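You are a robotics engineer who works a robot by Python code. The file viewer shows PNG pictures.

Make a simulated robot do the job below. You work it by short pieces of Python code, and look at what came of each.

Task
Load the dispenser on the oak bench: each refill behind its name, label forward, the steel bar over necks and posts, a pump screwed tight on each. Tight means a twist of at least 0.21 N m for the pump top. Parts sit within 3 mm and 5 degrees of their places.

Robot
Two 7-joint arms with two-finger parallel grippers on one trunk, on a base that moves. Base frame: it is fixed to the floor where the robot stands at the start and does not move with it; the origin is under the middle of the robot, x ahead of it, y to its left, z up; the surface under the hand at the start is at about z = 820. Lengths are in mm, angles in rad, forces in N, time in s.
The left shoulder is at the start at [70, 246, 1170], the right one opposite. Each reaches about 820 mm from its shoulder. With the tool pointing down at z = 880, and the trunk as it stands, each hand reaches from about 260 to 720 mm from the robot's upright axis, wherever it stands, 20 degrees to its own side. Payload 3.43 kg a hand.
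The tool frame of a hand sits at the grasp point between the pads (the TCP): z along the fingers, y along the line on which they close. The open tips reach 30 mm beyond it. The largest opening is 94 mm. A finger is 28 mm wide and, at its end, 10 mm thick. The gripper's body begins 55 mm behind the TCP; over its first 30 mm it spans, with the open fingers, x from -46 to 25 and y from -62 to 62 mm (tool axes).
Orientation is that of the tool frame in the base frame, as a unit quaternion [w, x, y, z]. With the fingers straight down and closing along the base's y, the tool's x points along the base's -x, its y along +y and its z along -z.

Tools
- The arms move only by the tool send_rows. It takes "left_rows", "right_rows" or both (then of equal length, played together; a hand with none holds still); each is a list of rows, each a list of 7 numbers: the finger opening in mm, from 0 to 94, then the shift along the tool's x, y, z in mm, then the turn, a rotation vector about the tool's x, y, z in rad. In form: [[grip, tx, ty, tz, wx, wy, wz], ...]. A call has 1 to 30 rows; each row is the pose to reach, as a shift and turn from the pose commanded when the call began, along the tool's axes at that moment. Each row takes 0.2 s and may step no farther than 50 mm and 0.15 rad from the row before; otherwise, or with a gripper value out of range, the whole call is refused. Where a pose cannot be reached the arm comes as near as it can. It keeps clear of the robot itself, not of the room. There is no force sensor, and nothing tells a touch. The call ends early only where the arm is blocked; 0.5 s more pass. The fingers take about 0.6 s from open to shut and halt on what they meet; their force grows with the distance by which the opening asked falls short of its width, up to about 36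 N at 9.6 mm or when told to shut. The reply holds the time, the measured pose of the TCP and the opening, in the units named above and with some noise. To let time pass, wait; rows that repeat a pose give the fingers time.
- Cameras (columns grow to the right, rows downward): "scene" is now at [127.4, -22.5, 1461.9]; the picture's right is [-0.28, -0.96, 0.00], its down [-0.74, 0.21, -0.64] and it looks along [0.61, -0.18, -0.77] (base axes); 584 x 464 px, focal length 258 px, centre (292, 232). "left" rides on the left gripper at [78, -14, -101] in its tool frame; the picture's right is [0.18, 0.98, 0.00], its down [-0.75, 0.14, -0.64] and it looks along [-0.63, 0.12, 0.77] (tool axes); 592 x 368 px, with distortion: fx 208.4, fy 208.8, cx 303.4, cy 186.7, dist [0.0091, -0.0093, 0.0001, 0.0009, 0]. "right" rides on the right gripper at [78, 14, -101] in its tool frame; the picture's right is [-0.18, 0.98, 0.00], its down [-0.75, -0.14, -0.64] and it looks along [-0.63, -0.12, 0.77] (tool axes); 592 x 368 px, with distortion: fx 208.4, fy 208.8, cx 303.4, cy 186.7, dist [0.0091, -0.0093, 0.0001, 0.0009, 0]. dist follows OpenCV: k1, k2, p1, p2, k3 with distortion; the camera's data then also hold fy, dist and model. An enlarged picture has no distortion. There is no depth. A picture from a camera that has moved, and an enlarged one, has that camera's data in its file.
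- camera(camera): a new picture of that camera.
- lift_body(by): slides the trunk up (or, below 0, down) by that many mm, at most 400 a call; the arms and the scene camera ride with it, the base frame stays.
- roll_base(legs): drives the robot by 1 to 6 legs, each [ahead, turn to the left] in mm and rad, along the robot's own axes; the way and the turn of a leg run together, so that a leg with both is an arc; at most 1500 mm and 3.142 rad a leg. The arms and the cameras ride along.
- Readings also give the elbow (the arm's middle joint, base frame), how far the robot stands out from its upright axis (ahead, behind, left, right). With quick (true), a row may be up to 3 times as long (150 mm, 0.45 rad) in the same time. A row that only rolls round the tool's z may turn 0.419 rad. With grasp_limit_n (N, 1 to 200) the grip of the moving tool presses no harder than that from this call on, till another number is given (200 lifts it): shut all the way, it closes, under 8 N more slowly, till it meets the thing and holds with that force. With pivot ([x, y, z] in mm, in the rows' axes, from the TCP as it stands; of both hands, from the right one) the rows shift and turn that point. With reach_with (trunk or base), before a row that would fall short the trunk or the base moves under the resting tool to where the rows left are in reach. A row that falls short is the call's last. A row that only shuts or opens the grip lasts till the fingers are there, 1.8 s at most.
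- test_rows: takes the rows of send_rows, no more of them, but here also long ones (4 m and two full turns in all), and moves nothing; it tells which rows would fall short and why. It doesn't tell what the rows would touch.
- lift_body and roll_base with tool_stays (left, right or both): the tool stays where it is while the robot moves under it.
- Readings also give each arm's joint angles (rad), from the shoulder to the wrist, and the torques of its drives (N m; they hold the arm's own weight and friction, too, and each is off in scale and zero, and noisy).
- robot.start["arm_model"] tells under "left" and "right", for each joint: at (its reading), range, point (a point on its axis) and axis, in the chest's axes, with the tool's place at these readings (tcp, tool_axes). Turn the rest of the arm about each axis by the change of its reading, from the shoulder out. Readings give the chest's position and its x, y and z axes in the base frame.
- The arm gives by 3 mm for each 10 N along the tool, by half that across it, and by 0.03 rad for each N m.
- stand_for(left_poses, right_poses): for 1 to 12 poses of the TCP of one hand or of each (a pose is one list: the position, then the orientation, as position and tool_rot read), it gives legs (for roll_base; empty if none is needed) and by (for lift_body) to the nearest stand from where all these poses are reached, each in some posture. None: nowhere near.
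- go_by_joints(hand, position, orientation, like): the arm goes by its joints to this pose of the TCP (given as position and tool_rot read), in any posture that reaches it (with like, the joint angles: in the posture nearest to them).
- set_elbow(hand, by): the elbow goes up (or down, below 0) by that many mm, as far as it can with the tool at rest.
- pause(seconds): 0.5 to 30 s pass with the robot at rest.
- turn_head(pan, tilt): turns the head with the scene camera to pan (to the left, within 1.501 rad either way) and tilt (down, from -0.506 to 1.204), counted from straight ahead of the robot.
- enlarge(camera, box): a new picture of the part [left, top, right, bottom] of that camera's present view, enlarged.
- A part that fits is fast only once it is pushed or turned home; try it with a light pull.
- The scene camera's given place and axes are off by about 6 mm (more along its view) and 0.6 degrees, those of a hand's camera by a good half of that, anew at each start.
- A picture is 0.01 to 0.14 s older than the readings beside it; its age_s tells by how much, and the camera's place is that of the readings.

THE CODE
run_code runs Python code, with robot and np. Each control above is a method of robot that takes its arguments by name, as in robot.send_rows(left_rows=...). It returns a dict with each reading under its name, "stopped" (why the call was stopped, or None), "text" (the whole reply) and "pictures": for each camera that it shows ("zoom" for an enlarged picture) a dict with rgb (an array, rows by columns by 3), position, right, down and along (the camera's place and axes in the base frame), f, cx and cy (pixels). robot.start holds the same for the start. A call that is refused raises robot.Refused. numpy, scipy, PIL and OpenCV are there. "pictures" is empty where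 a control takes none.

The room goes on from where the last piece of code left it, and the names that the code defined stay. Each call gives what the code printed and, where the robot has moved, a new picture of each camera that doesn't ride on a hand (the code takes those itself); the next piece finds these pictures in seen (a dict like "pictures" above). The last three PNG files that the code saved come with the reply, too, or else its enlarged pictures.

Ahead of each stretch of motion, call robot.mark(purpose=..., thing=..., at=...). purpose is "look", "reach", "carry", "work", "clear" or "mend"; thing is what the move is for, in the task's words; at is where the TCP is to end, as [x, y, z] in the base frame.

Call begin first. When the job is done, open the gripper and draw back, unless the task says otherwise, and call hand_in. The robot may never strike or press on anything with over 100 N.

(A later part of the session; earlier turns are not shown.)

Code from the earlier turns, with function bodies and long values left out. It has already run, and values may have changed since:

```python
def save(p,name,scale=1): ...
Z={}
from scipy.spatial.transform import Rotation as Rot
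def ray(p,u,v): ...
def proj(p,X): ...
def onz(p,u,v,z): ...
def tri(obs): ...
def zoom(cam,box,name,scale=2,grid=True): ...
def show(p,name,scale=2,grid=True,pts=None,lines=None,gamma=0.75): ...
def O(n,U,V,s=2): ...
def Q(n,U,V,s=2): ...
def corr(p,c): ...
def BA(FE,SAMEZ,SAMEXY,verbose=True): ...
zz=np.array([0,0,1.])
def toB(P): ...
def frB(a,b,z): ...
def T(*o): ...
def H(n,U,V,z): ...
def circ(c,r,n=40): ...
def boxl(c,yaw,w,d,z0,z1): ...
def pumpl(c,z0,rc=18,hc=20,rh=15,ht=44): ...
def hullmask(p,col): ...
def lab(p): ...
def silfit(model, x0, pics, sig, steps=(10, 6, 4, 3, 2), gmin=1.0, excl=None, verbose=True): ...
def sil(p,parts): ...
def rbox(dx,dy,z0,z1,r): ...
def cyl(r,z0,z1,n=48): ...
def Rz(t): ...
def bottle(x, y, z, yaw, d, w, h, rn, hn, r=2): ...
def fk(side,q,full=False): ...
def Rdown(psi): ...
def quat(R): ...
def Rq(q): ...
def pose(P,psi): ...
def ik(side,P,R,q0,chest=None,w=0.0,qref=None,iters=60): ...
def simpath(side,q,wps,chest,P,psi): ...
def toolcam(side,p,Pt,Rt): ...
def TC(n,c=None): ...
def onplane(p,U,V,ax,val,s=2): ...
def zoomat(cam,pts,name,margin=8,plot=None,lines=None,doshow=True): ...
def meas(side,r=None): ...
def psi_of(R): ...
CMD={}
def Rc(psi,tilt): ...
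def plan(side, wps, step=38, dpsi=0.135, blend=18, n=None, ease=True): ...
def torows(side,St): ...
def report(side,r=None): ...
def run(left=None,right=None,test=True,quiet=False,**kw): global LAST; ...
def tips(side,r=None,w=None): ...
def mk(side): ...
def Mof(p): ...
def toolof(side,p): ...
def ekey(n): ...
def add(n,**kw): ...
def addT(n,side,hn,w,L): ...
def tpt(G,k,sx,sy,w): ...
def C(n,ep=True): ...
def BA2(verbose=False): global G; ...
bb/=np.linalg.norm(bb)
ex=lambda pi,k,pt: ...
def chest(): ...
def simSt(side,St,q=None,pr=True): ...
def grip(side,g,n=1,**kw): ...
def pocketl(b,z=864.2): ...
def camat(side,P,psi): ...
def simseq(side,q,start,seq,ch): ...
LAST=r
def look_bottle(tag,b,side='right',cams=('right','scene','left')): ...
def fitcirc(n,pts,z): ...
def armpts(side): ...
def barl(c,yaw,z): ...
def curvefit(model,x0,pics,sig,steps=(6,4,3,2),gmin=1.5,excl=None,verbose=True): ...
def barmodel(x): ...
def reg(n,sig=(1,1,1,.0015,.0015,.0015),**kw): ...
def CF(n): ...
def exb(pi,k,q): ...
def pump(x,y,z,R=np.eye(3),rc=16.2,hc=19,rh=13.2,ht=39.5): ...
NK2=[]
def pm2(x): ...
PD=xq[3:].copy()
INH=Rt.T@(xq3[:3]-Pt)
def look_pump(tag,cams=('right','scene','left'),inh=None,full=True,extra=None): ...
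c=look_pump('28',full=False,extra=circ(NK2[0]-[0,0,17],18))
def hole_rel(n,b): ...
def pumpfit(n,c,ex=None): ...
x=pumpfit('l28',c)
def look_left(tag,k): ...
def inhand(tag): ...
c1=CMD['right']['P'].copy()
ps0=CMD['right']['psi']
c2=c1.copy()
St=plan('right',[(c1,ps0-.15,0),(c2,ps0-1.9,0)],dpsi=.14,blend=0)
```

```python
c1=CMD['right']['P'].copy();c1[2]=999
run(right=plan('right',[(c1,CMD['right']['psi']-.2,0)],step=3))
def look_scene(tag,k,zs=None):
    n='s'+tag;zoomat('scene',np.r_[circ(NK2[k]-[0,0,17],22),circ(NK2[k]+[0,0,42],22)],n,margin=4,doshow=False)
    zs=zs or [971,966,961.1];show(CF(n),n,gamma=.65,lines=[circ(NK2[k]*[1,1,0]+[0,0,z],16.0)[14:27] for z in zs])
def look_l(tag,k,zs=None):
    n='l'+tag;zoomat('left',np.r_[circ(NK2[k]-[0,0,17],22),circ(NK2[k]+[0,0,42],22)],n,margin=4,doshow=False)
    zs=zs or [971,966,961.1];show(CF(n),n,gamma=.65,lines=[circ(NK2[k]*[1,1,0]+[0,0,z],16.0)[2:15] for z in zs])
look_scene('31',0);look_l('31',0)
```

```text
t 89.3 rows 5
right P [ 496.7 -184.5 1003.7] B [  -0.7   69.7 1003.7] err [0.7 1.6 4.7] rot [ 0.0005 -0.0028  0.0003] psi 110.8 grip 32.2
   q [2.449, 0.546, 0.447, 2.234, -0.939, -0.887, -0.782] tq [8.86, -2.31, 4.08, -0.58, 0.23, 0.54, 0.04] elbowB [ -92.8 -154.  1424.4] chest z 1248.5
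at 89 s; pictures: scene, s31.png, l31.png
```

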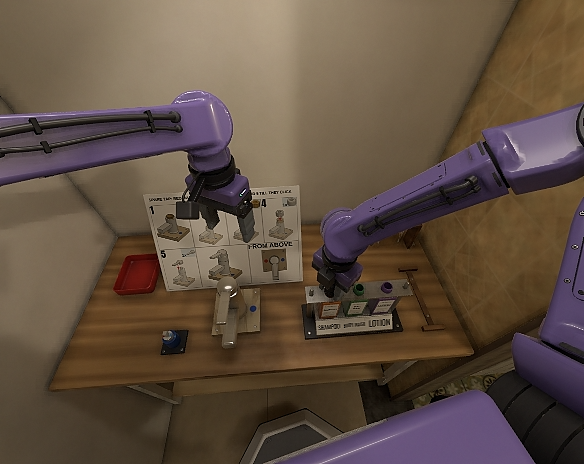

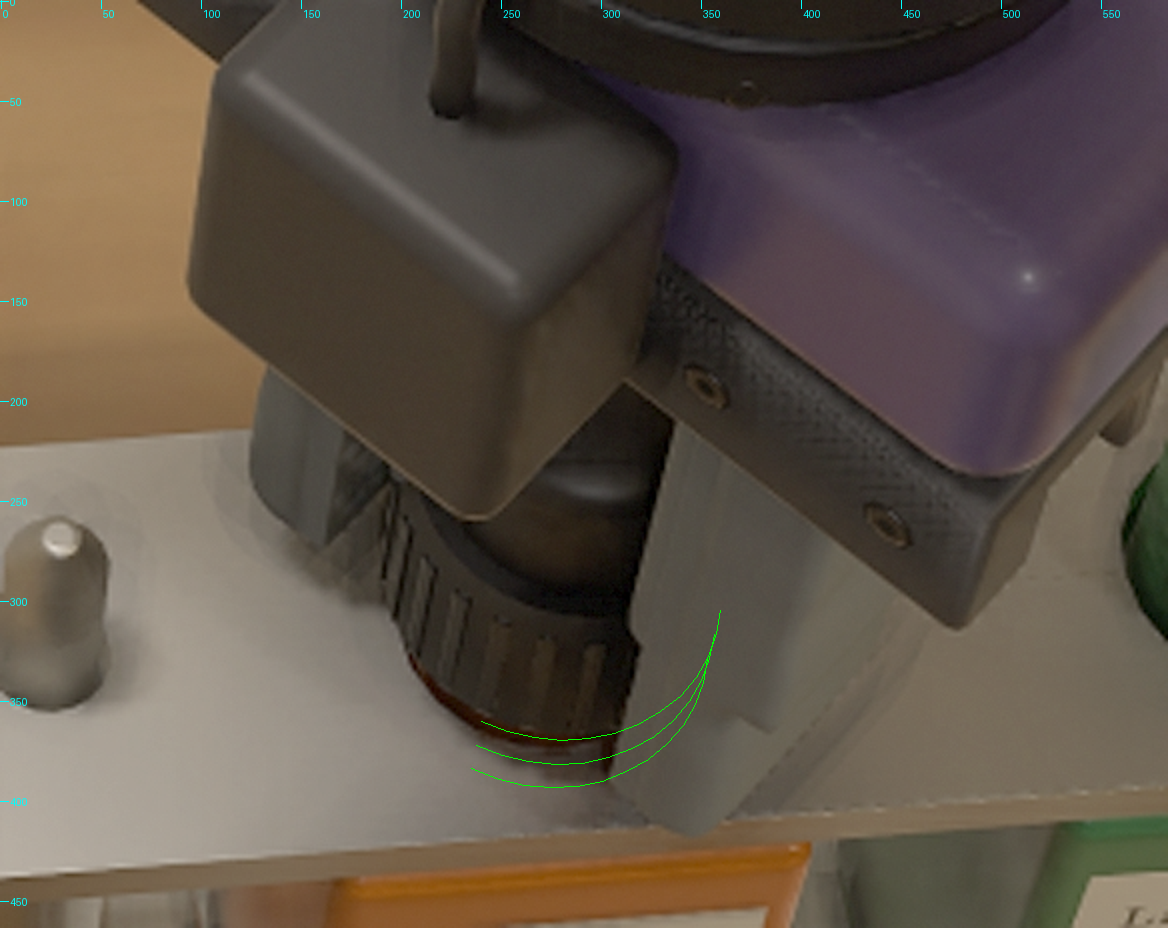

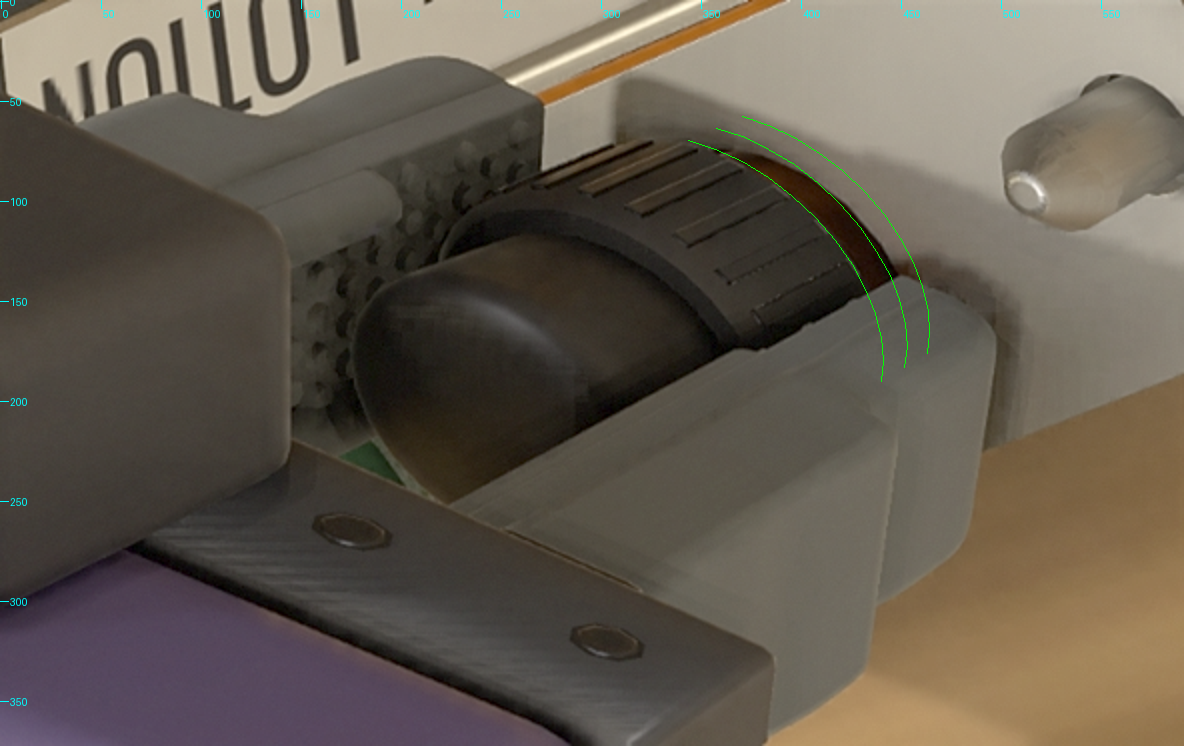

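```python
def tq():
    P,R=meas('right');c=CMD['right'];e=Rot.from_matrix(R@Rc(c['psi'],c['tilt']).T).as_rotvec()
    print('psi %.1f z %.1f (cmd %.1f) lag %.4f tq7 %.2f j7 %.2f j6 %.2f grip %.1f tq1 %.1f'%(np.degrees(c['psi']),P[2],c['P'][2],e[2],LAST['right_joint torques'][6],LAST['right_joint angles'][6],LAST['right_joint angles'][5],LAST['right_grip_width'],LAST['right_joint torques'][0]),'B',toB(P)[:2],'elbow',toB(LAST['right_elbow']))
    return LAST['right_joint torques'][6],e[2]
def turn(d,z=None,rate=.14,ease=True,**kw):
    c=CMD['right'];P=c['P'].copy()
    if z is not None: P[2]=z
    St=plan('right',[(P,c['psi']-d,0)],dpsi=rate,ease=ease)
    run(right=St,quiet=True,**kw);return tq()
t,l=turn(1.45,1000.0)
look_l('32',0)
if t<0.17:
    t,l=turn(1.45,999.3)
look_l('33',0);inhand('33')
```

```text
psi 27.7 z 1001.3 (cmd 1000.0) lag -0.0004 tq7 0.04 j7 0.30 j6 -0.58 grip 32.2 tq1 10.5 B [ 0.3 69.4] elbow [-116.8  -71.  1474.1]
psi -55.4 z 1002.2 (cmd 999.3) lag -0.0007 tq7 0.03 j7 1.19 j6 -0.47 grip 32.2 tq1 10.1 B [ 1.  68.8] elbow [-140.9    3.1 1488.9]
in hand [ 1.6  0.3 31.1] tool z 1002.4
at 96 s; pictures: scene, l32.png, l33.png, r33.png
```

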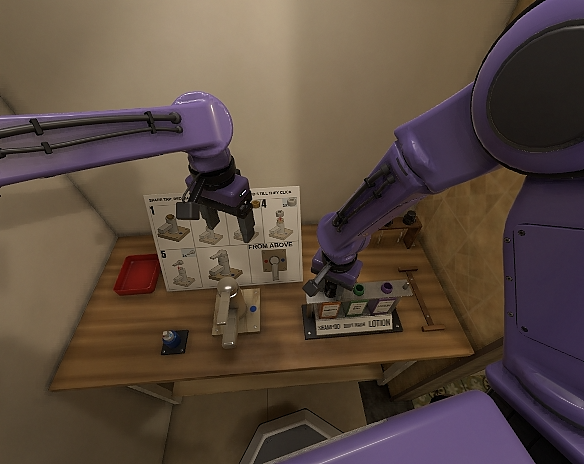

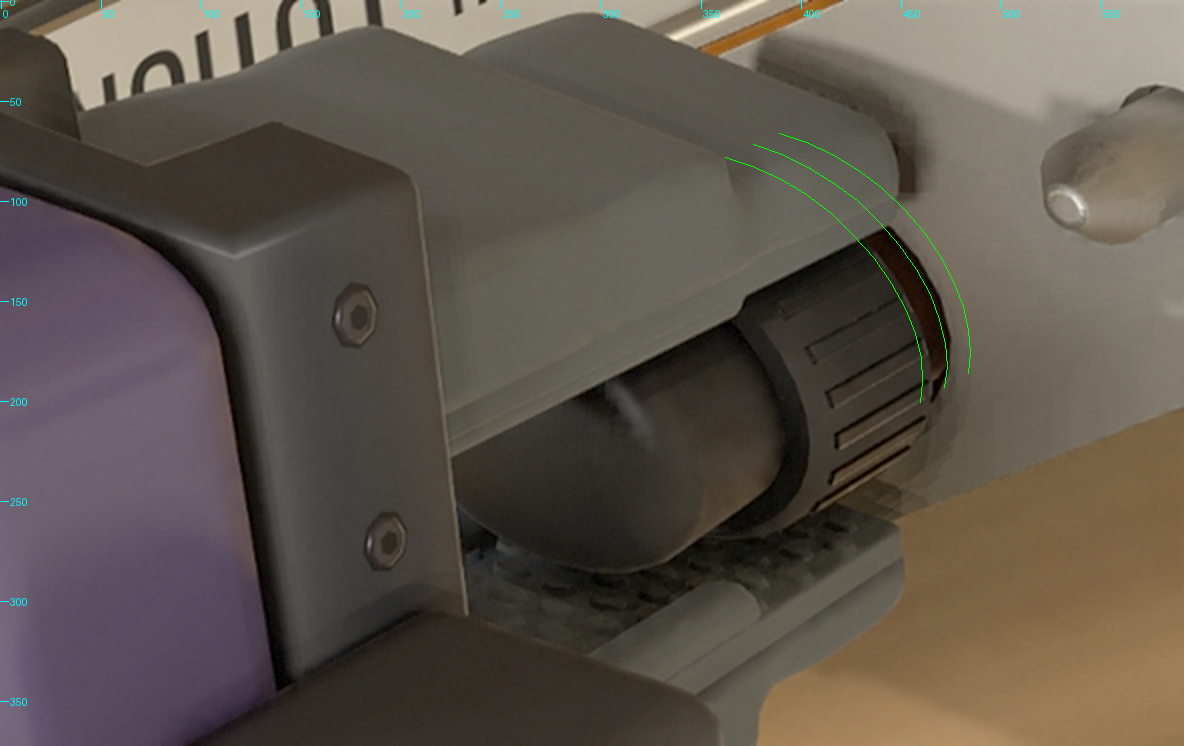

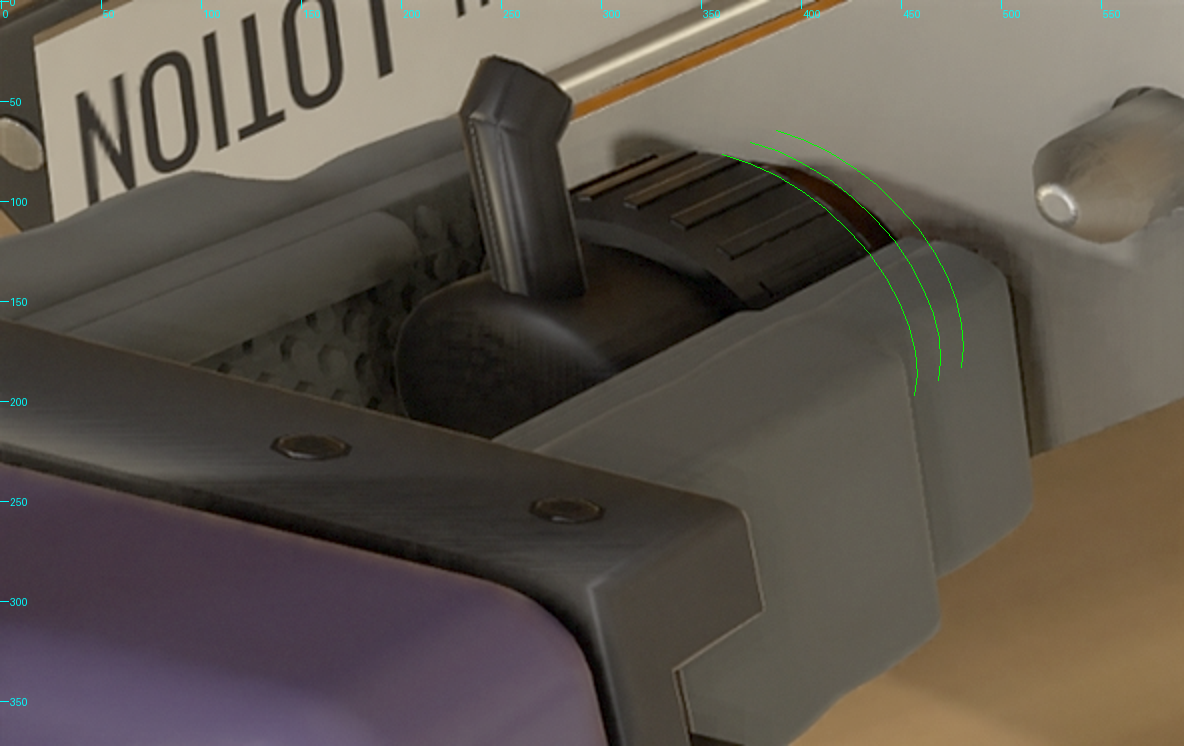

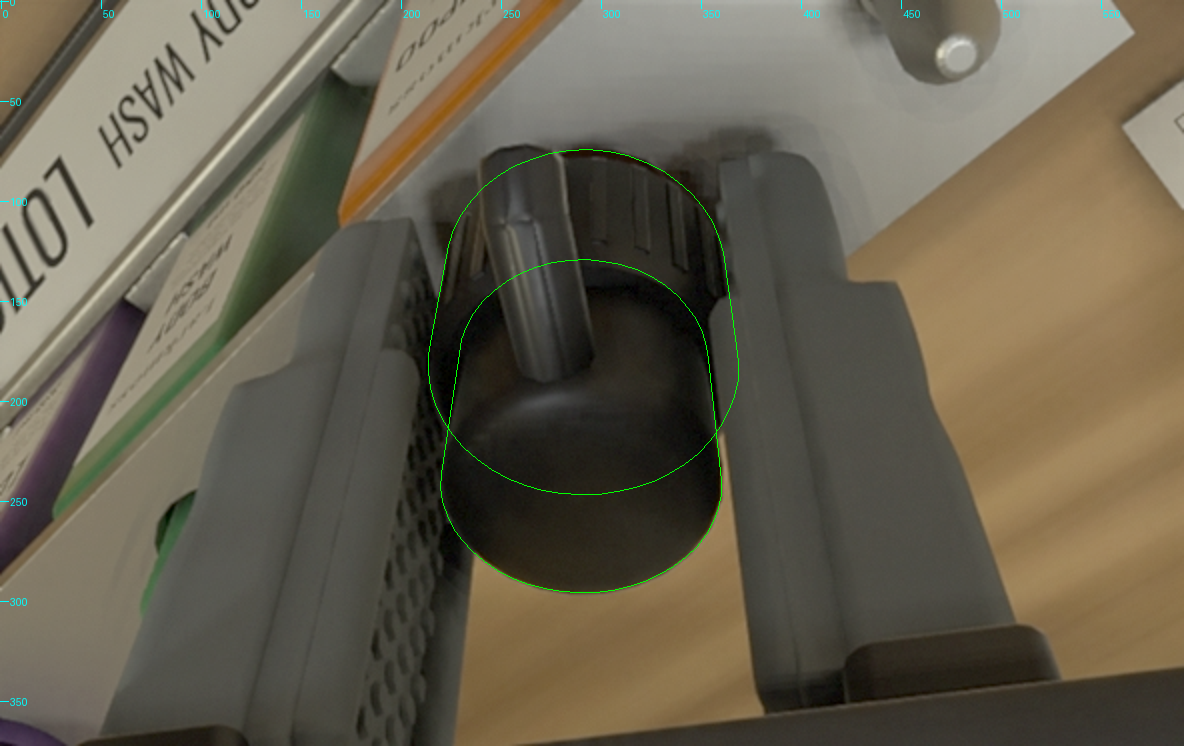

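```python
print([l for l in LAST['text'].split('\n') if 'allow' in l])
t,l=turn(1.7,998.6)
print([l for l in LAST['text'].split('\n') if 'allow' in l])
look_l('34',0,zs=[970,967,964]);inhand('34')
```

```text
["right joints allow a turn about the tool's z of: [1.396, -5.411]"]
psi -152.8 z 1001.1 (cmd 998.6) lag -0.0003 tq7 0.04 j7 2.45 j6 -0.50 grip 32.2 tq1 9.3 B [ 0.6 70. ] elbow [-162.5   54.7 1484.3]
["right joints allow a turn about the tool's z of: [0.175, -6.283]"]
in hand [ 0.2  0.2 32.5] tool z 1002.0
at 99 s; pictures: scene, l34.png, r34.png
```

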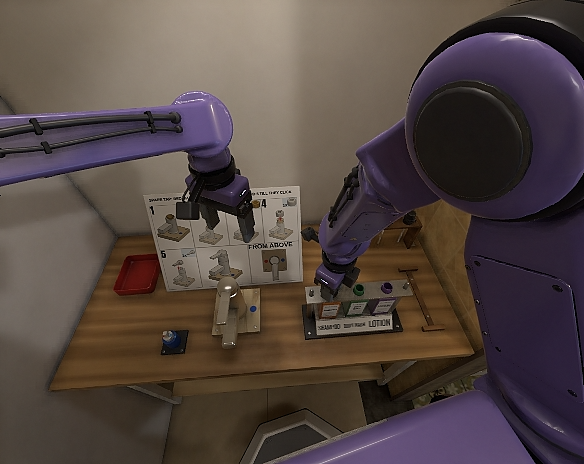

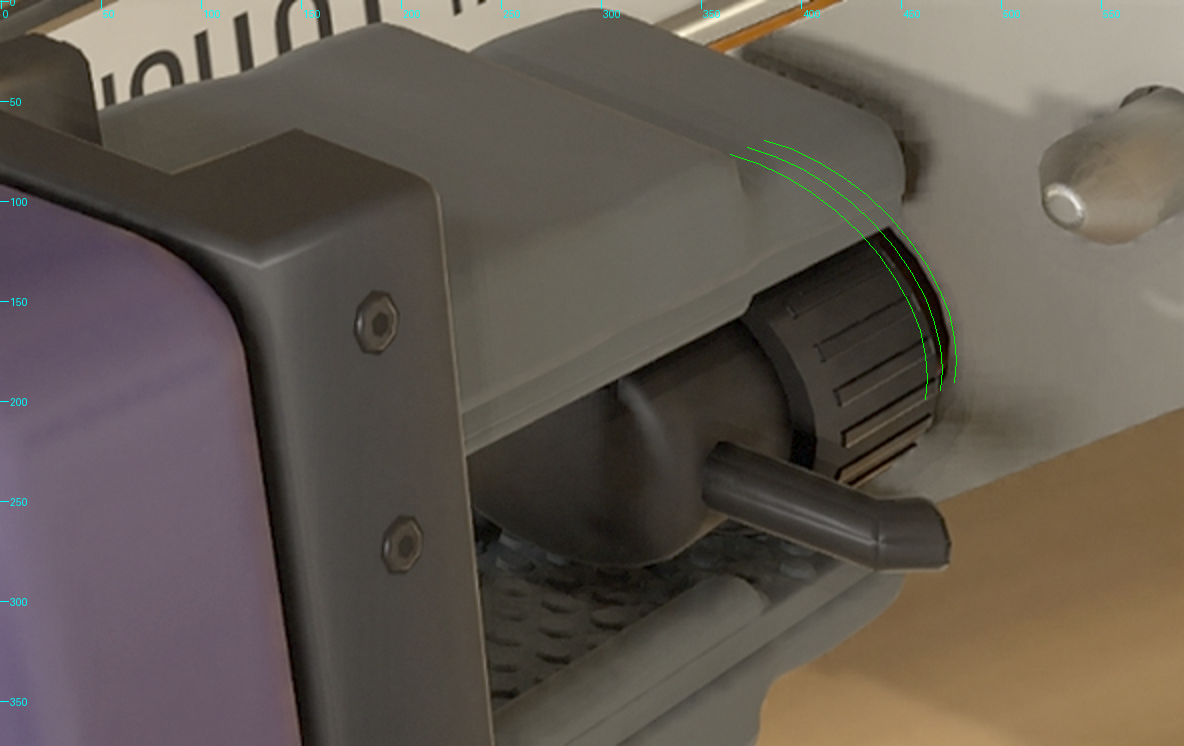

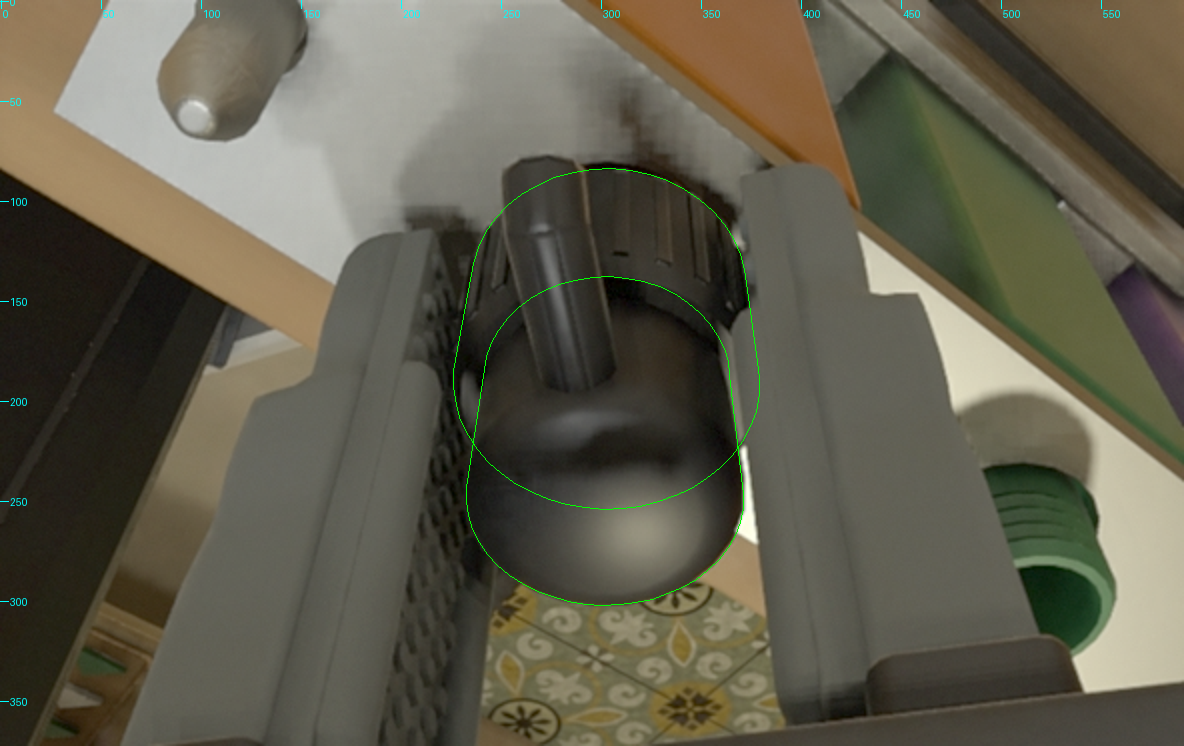

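```python
def torows(side,St):
    c=CMD[side];R0=Rc(c['psi'],c['tilt']);rows=[]
    for s in St:
        assert abs(s[5:]).max()<1e-9 and abs(c['tilt']).max()<1e-9
        rows.append([float(np.clip(s[4],0,94))]+[float(v) for v in np.round(R0.T@(s[:3]-c['P']),4)]+[0.,0.,float(-(s[3]-c['psi']))])
    return rows
def rollrows(P,ps0,ps1,g,rate=.4):
    n=int(np.ceil(abs(ps1-ps0)/rate+1));v=np.ones(n);v[0]=v[-1]=.5;u=np.cumsum(v)/v.sum()
    return np.array([np.r_[P,ps0+(ps1-ps0)*x,g,0,0] for x in u])
def rewind(d,zcollar,g=42):
    c=CMD['right'];P=c['P'].copy();ps=c['psi'];top=zcollar+40+30.2+3.5;zg=zcollar+33.5
    S=[np.r_[P[:2],P[2]+(top-P[2])*u,ps+w,g,0,0] for u,w in[(.25,0),(.7,.05),(1,.19)]]
    Pt=np.r_[P[:2],top];S+=list(rollrows(Pt,ps+.19,ps+d-.19,g))
    S+=[np.r_[P[:2],top+(zg-top)*u,ps+d-w,g,0,0] for u,w in[(.25,.05),(.65,0),(.9,0),(1,0)]]
    return np.array(S)
grip('right',42)
St=rewind(2*np.pi,968.7);simSt('right',St)
run(right=St)
inhand('35');look_l('35',0,zs=[970,967,964])
```

```text
t 99.6 rows 1
right P [ 498.5 -185.2  998.7] B [  1.3  69.7 998.7] err [2.5 0.9 0.1] rot [ 0.0019  0.0005 -0.0022] psi -152.9 grip 42.2
   q [2.656, -0.257, 0.106, 2.232, 0.559, -0.494, 2.45] tq [11.0, 1.86, -1.31, -2.25, 0.2, 0.25, -0.09] elbowB [-161.8   52.2 1481. ] chest z 1248.7
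q end [ 1.98  0.96  0.96  2.24 -1.14 -1.45 -2.16] maxerr 0.0 elbow b range -241.4 37.6 end [ -82.  -237.2 1306.6] j1max 2.79
t 104.7 rows 23
right P [ 498.8 -185.9 1003.3] B [   1.8   69.2 1003.3] err [2.8 0.2 1.1] rot [-0.0029  0.0034 -0.0022] psi -152.9 grip 42.2
   q [2.124, 0.885, 0.808, 2.232, -1.108, -1.325, -2.215] tq [11.23, -1.53, 8.78, -0.03, 0.1, 0.29, 0.01] elbowB [ -84.3 -225.1 1334.3] chest z 1248.4
in hand [ 0.4 -0.8 34.1] tool z 1002.0
at 105 s; pictures: scene, r35.png, l35.png
```

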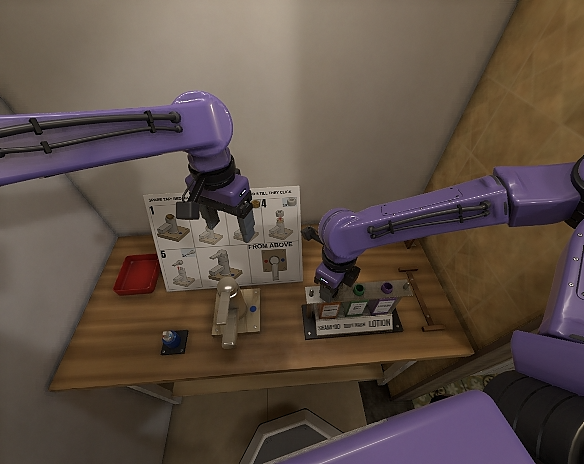

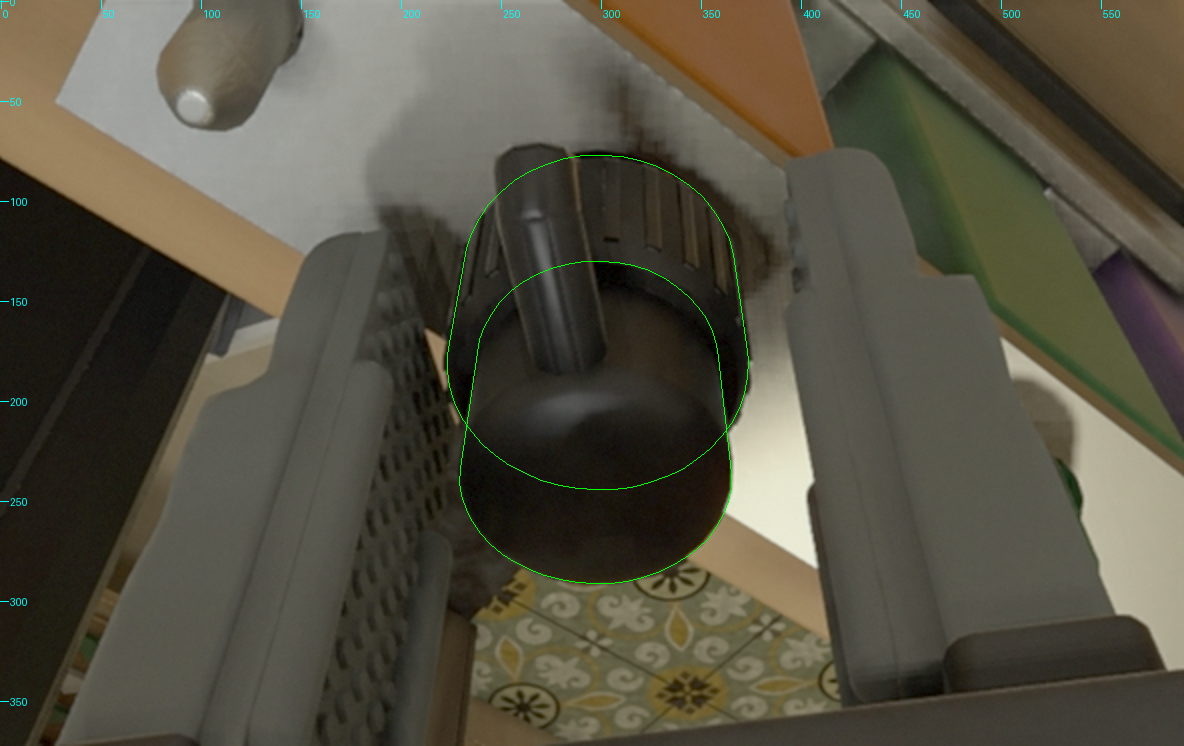

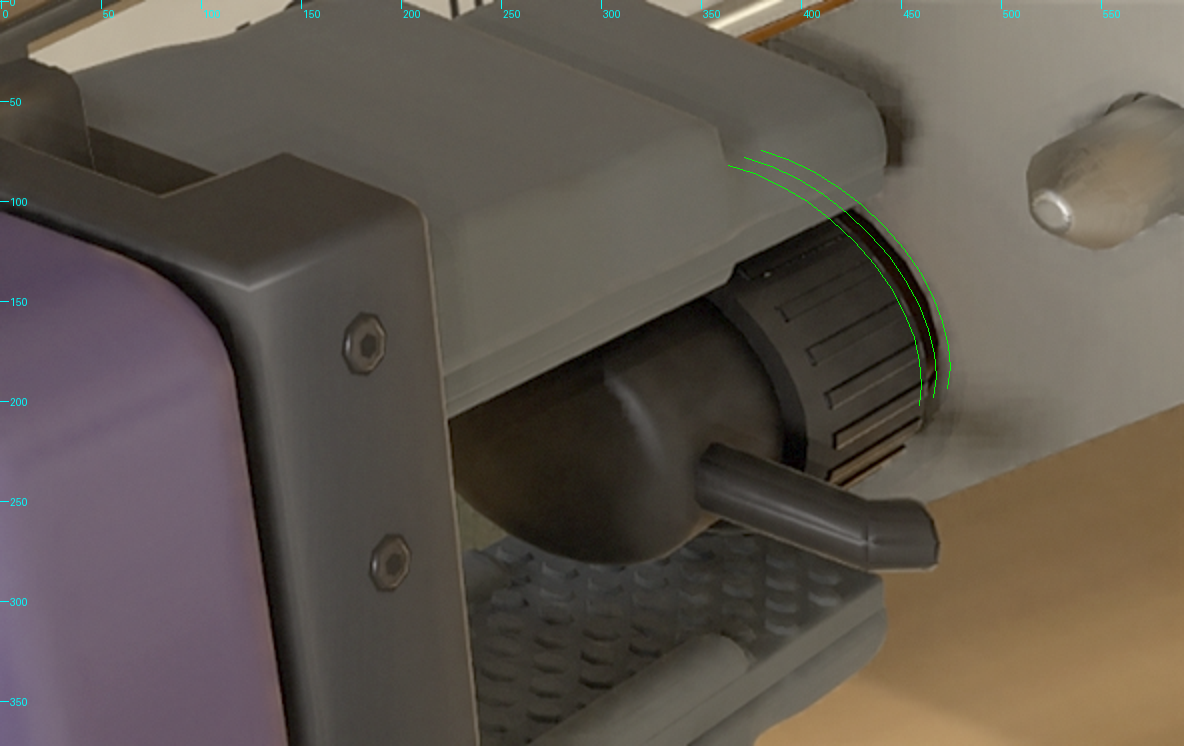

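```python
grip('right',0,grasp_limit_n=26,quiet=True);tq()
z=CMD['right']['P'][2]-0.7
for i in range(4):
    z-=0.75
    t,l=turn(np.pi/2,z)
    if t>0.13 or l>0.005: break
inhand('36');look_l('36',0,zs=[967,964,961.1])
```

```text
psi 207.2 z 1003.3 (cmd 1002.2) lag -0.0046 tq7 -0.03 j7 -2.21 j6 -1.32 grip 32.2 tq1 11.4 B [ 1.5 69.5] elbow [ -84.3 -225.1 1334.3]
psi 117.2 z 1003.2 (cmd 1000.8) lag -0.0022 tq7 0.02 j7 -0.74 j6 -1.12 grip 32.2 tq1 11.2 B [ 1.7 70.4] elbow [ -80.9 -193.9 1381.3]
psi 27.2 z 1001.2 (cmd 1000.0) lag -0.0022 tq7 0.05 j7 0.63 j6 -0.83 grip 32.2 tq1 10.4 B [ 0.5 70.1] elbow [ -93.7 -141.5 1436.6]
psi -62.8 z 1000.6 (cmd 999.2) lag -0.0005 tq7 0.03 j7 1.71 j6 -0.52 grip 32.2 tq1 10.6 B [ 0.7 69.3] elbow [-121.9  -45.5 1481.7]
psi -152.8 z 1000.8 (cmd 998.5) lag -0.0003 tq7 0.04 j7 2.65 j6 -0.46 grip 32.2 tq1 10.5 B [ 1.4 69.6] elbow [-149.4   27.2 1488.4]
in hand [ 0.7  0.2 33.6] tool z 1000.2
at 119 s; pictures: scene, r36.png, l36.png
```

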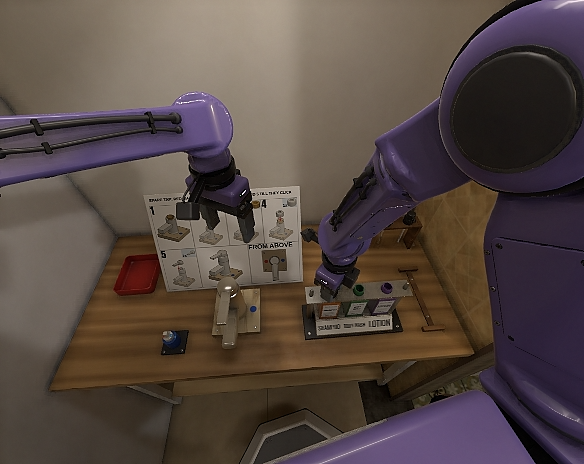

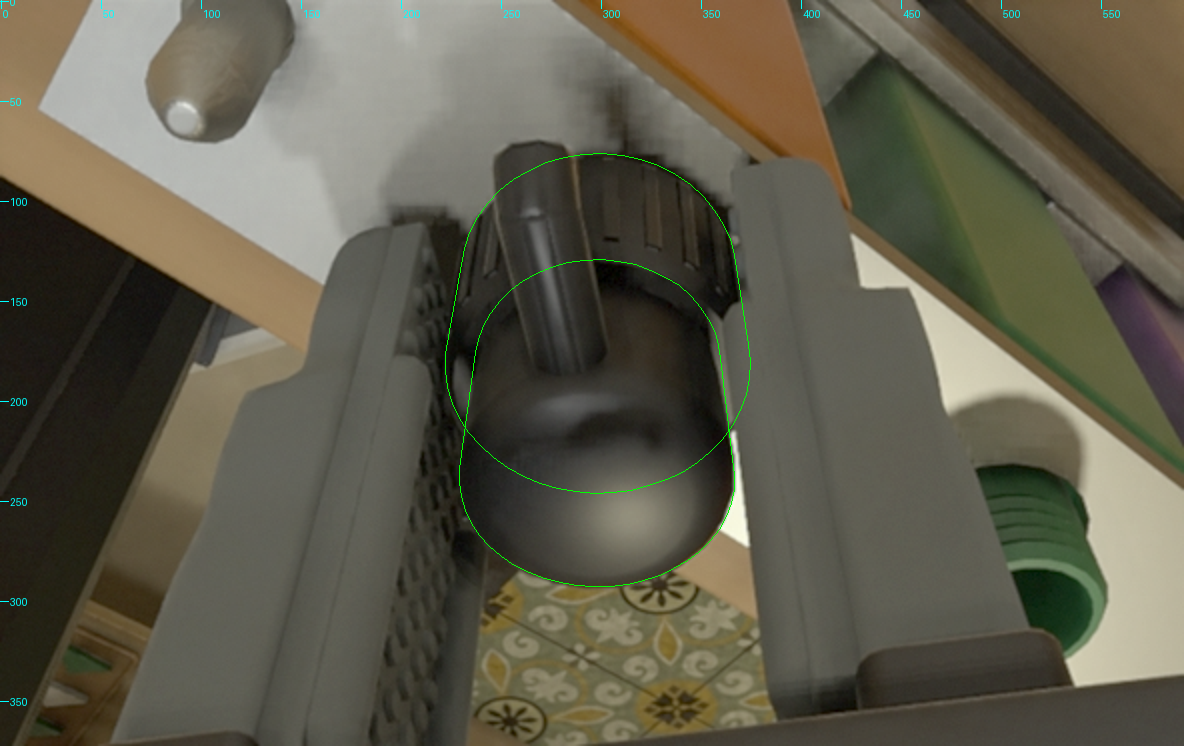

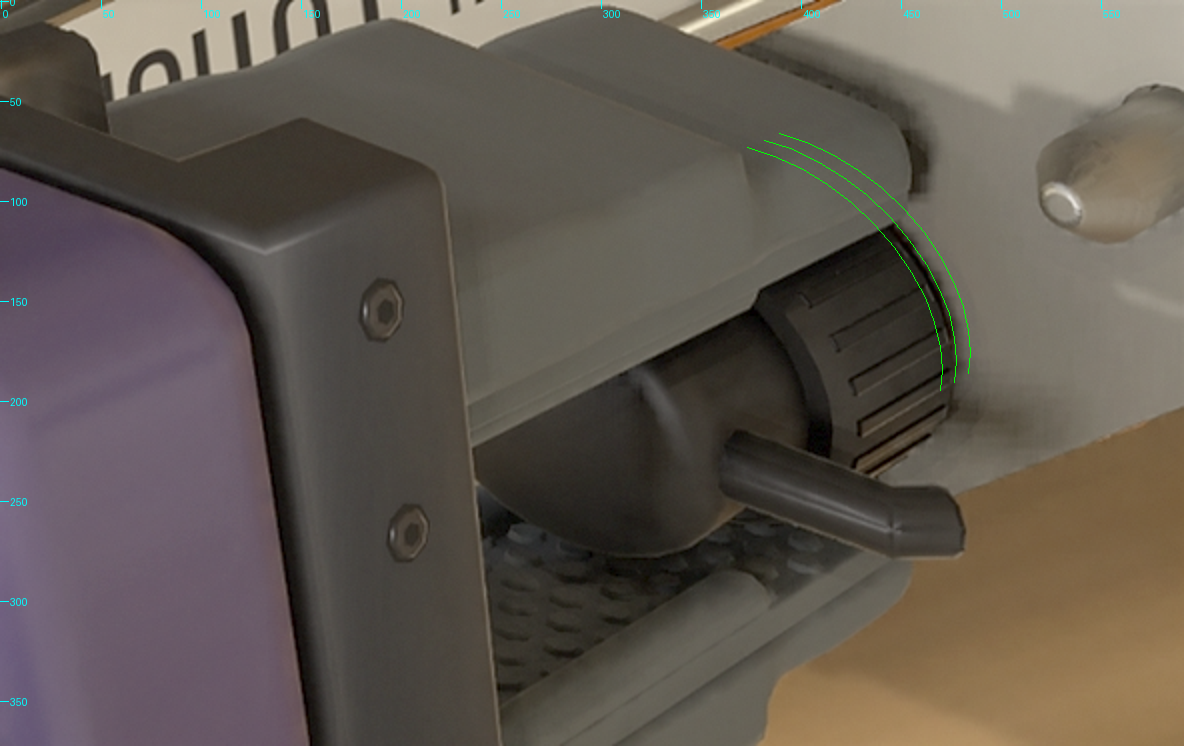

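```python
grip('right',42,quiet=True)
St=rewind(2*np.pi,965.6);simSt('right',St)
run(right=St)
inhand('37')
assert abs(LAST['right_grip_width']-42)<2
grip('right',0,grasp_limit_n=26,quiet=True);tq()
z=CMD['right']['P'][2]-0.5
for i in range(6):
    z-=0.5
    t,l=turn(np.pi/3,z)
    if t>0.12 or l>0.004: break
inhand('38');look_l('38',0,zs=[967,964,961.1])
```

```text
q end [ 1.97  0.96  0.96  2.24 -1.15 -1.43 -2.16] maxerr 0.0 elbow b range -240.8 21.4 end [ -80.2 -236.4 1306.9] j1max 2.77
t 124.6 rows 23
right P [ 496.9 -186.   997.3] B [  0.1  68.4 997.3] err [ 0.9  0.1 -1.8] rot [-0.0005  0.0019  0.0017] psi -152.7 grip 42.2
   q [2.042, 0.925, 0.885, 2.232, -1.133, -1.382, -2.19] tq [11.96, -1.31, 8.98, 0.46, 0.13, 0.2, 0.01] elbowB [ -78.6 -227.  1316.6] chest z 1246.9
in hand [ 0.9 -0.2 32.2] tool z 998.6
psi 207.2 z 997.4 (cmd 999.1) lag 0.0017 tq7 -0.02 j7 -2.19 j6 -1.38 grip 32.4 tq1 11.6 B [-0.  68.4] elbow [ -78.6 -227.  1316.6]
psi 147.2 z 997.8 (cmd 998.1) lag 0.0005 tq7 0.03 j7 -1.19 j6 -1.27 grip 32.4 tq1 12.0 B [-0.2 69.6] elbow [ -79.3 -220.7 1341.3]
psi 87.2 z 997.4 (cmd 997.6) lag 0.0008 tq7 -0.06 j7 -0.20 j6 -1.14 grip 32.4 tq1 11.8 B [ 0.3 69.5] elbow [ -83.2 -201.4 1371.9]
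psi 27.2 z 997.2 (cmd 997.1) lag -0.0003 tq7 0.04 j7 0.76 j6 -0.98 grip 32.4 tq1 11.7 B [ 0.4 68.5] elbow [ -83.4 -173.5 1403.7]
psi -32.8 z 996.1 (cmd 996.6) lag -0.0033 tq7 -0.04 j7 1.61 j6 -0.74 grip 32.4 tq1 13.0 B [ 0.9 70.1] elbow [ -95.7 -123.4 1444.4]
psi -92.8 z 994.7 (cmd 996.1) lag 0.0037 tq7 0.04 j7 2.32 j6 -0.53 grip 32.4 tq1 12.6 B [ 0.7 69.6] elbow [-118.1  -57.9 1473.6]
psi -152.8 z 996.0 (cmd 995.6) lag -0.0022 tq7 -0.09 j7 2.71 j6 -0.44 grip 32.4 tq1 11.7 B [ 1.  69.8] elbow [-143.3   20.7 1484.9]
in hand [ 0.6  0.2 32.9] tool z 995.8
at 141 s; pictures: scene, r37.png, r38.png, l38.png
```

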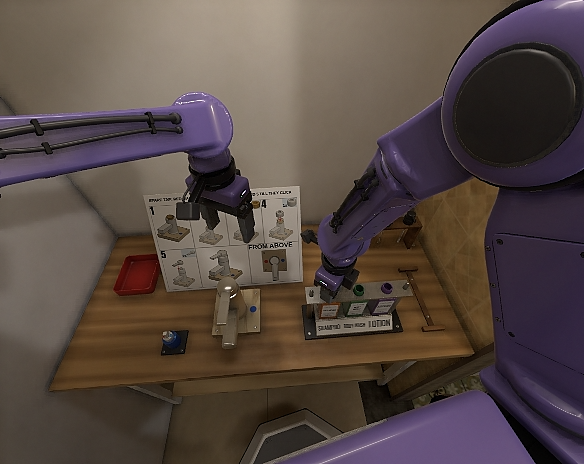

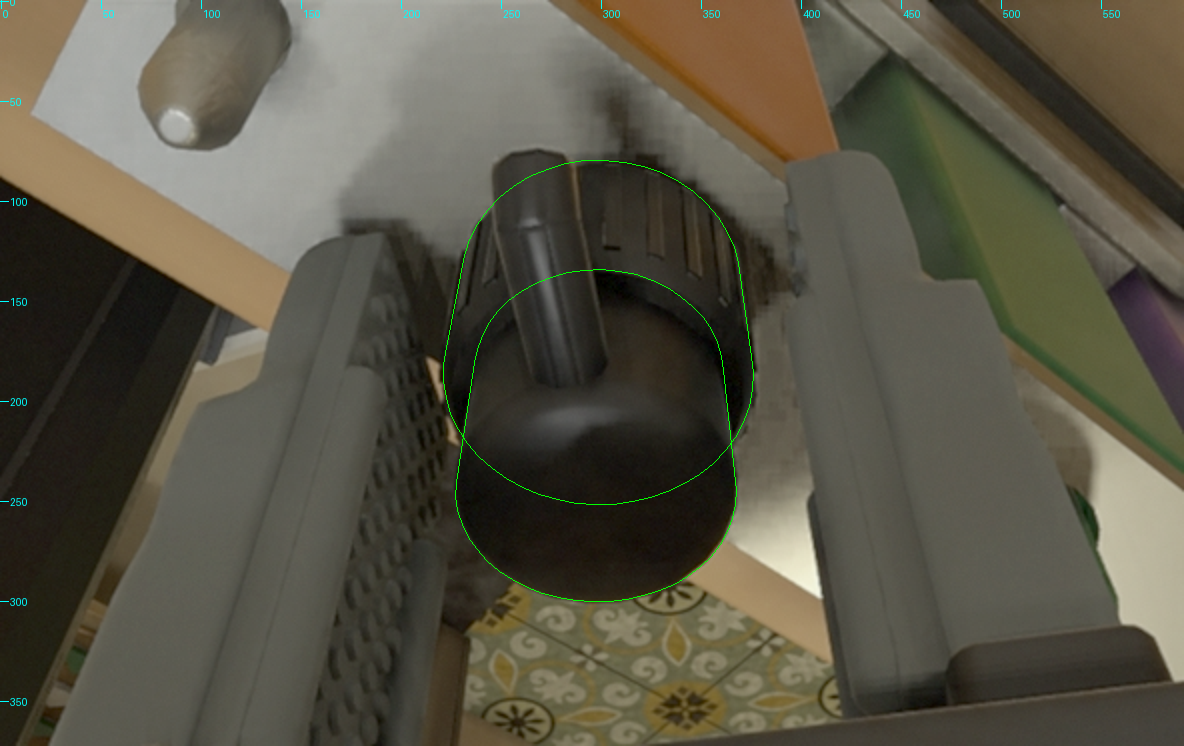

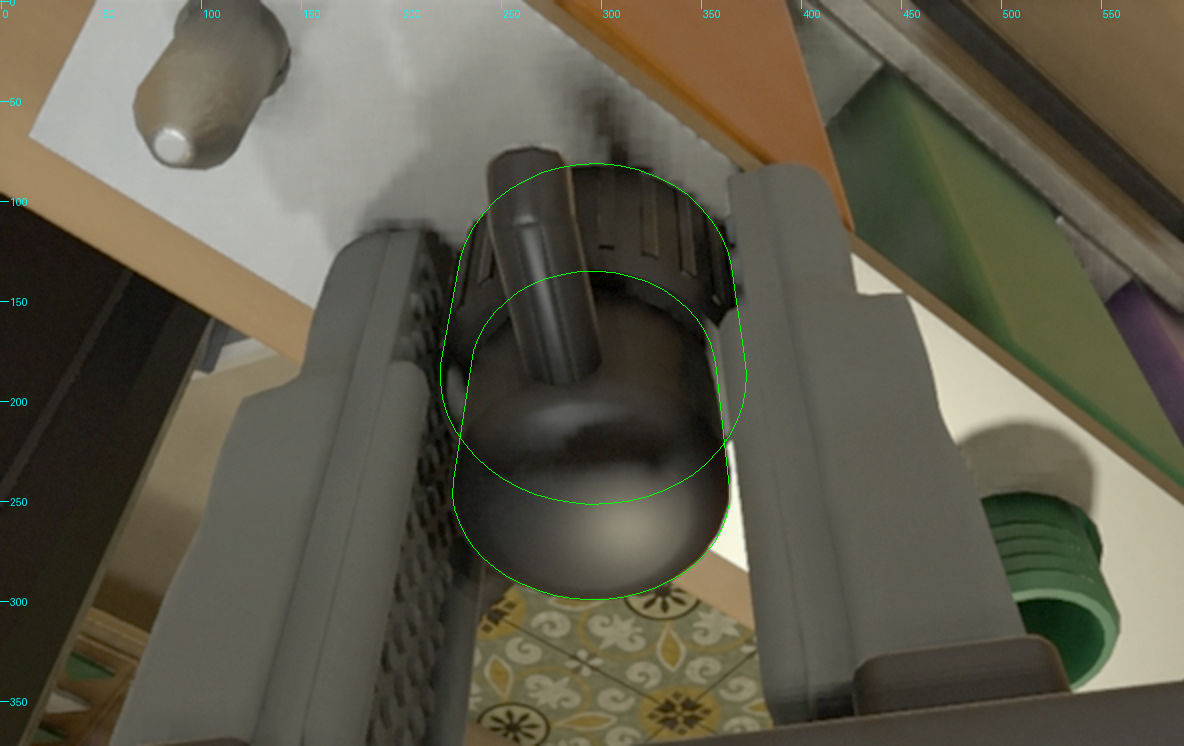

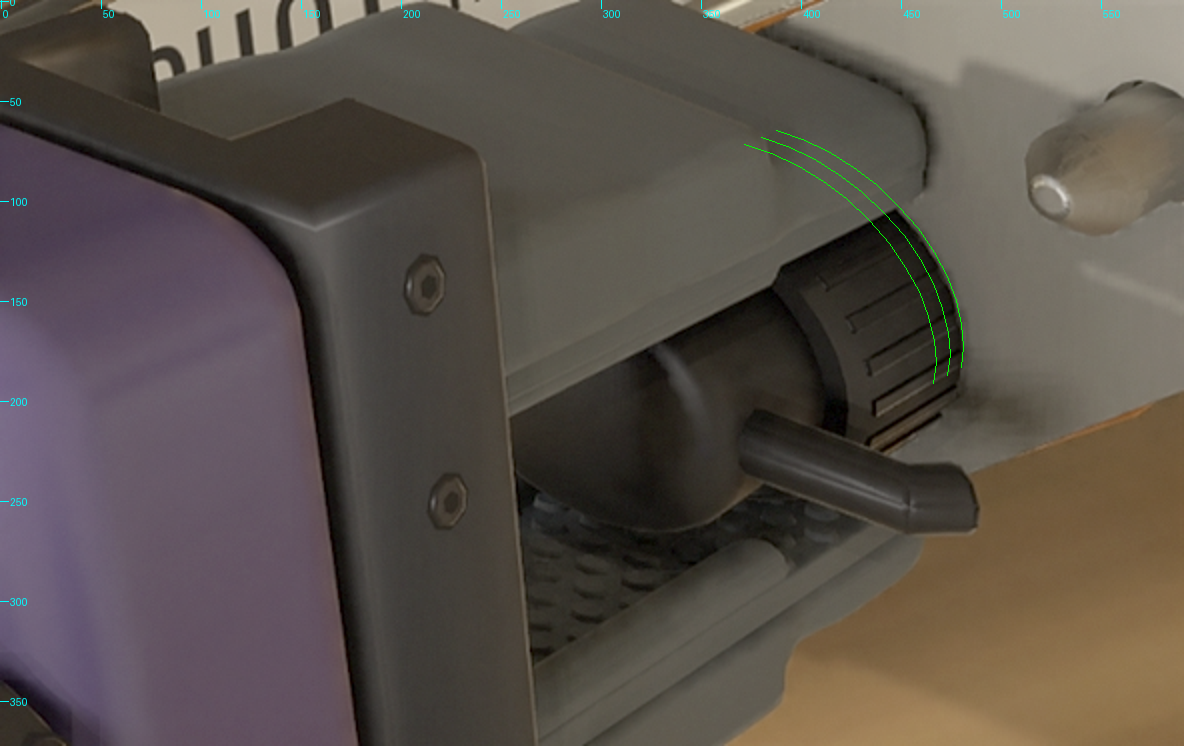

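```python
grip('right',42,quiet=True)
St=rewind(np.pi,963.0);simSt('right',St)
run(right=St)
grip('right',0,grasp_limit_n=26,quiet=True);tq()
inhand('39')
z=CMD['right']['P'][2]-0.5
for i in range(6):
    z-=0.2
    t,l=turn(np.pi/6,z)
    if t>0.12 or l>0.006: break
inhand('40');look_l('40',0,zs=[967,964,961.1])
```

```text
q end [ 2.39  0.61  0.49  2.24 -1.01 -0.94  0.74] maxerr 0.0 elbow b range -175.6 20.4 end [ -86.2 -166.6 1411.1] j1max 2.76
t 146.1 rows 15
right P [ 496.5 -184.6  996.3] B [ -0.8  69.6 996.3] err [ 0.5  1.5 -0.2] rot [ 0.      0.     -0.0041] psi 27.0 grip 42.3
   q [2.424, 0.548, 0.449, 2.234, -0.97, -0.88, 0.7] tq [11.18, -1.91, 6.15, -1.57, 0.13, 0.25, 0.0] elbowB [ -87.1 -152.3 1424.8] chest z 1248.9
psi 27.2 z 996.1 (cmd 996.5) lag -0.0041 tq7 -0.07 j7 0.70 j6 -0.88 grip 32.4 tq1 11.4 B [-0.8 69.6] elbow [ -87.6 -151.1 1423.6]
in hand [-1.3  0.2 34.5] tool z 997.3
psi -2.8 z 996.3 (cmd 995.8) lag -0.0011 tq7 0.04 j7 1.10 j6 -0.76 grip 32.4 tq1 11.6 B [ 0.4 69.8] elbow [ -95.2 -123.4 1445. ]
psi -32.8 z 996.0 (cmd 995.6) lag 0.0030 tq7 0.04 j7 1.48 j6 -0.63 grip 32.4 tq1 11.1 B [-0.1 70. ] elbow [-107.   -93.6 1461.7]
psi -62.8 z 996.4 (cmd 995.4) lag 0.0039 tq7 0.12 j7 1.83 j6 -0.56 grip 32.4 tq1 11.0 B [-0.7 69.7] elbow [-114.5  -65.2 1473.7]
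psi -92.8 z 995.9 (cmd 995.2) lag 0.0121 tq7 0.52 j7 2.15 j6 -0.49 grip 31.6 tq1 10.6 B [-0.2 69.4] elbow [-119.9  -34.5 1482.2]
in hand [-0.4  0.1 34.2] tool z 996.2
at 153 s; pictures: scene, r39.png, r40.png, l40.png
```

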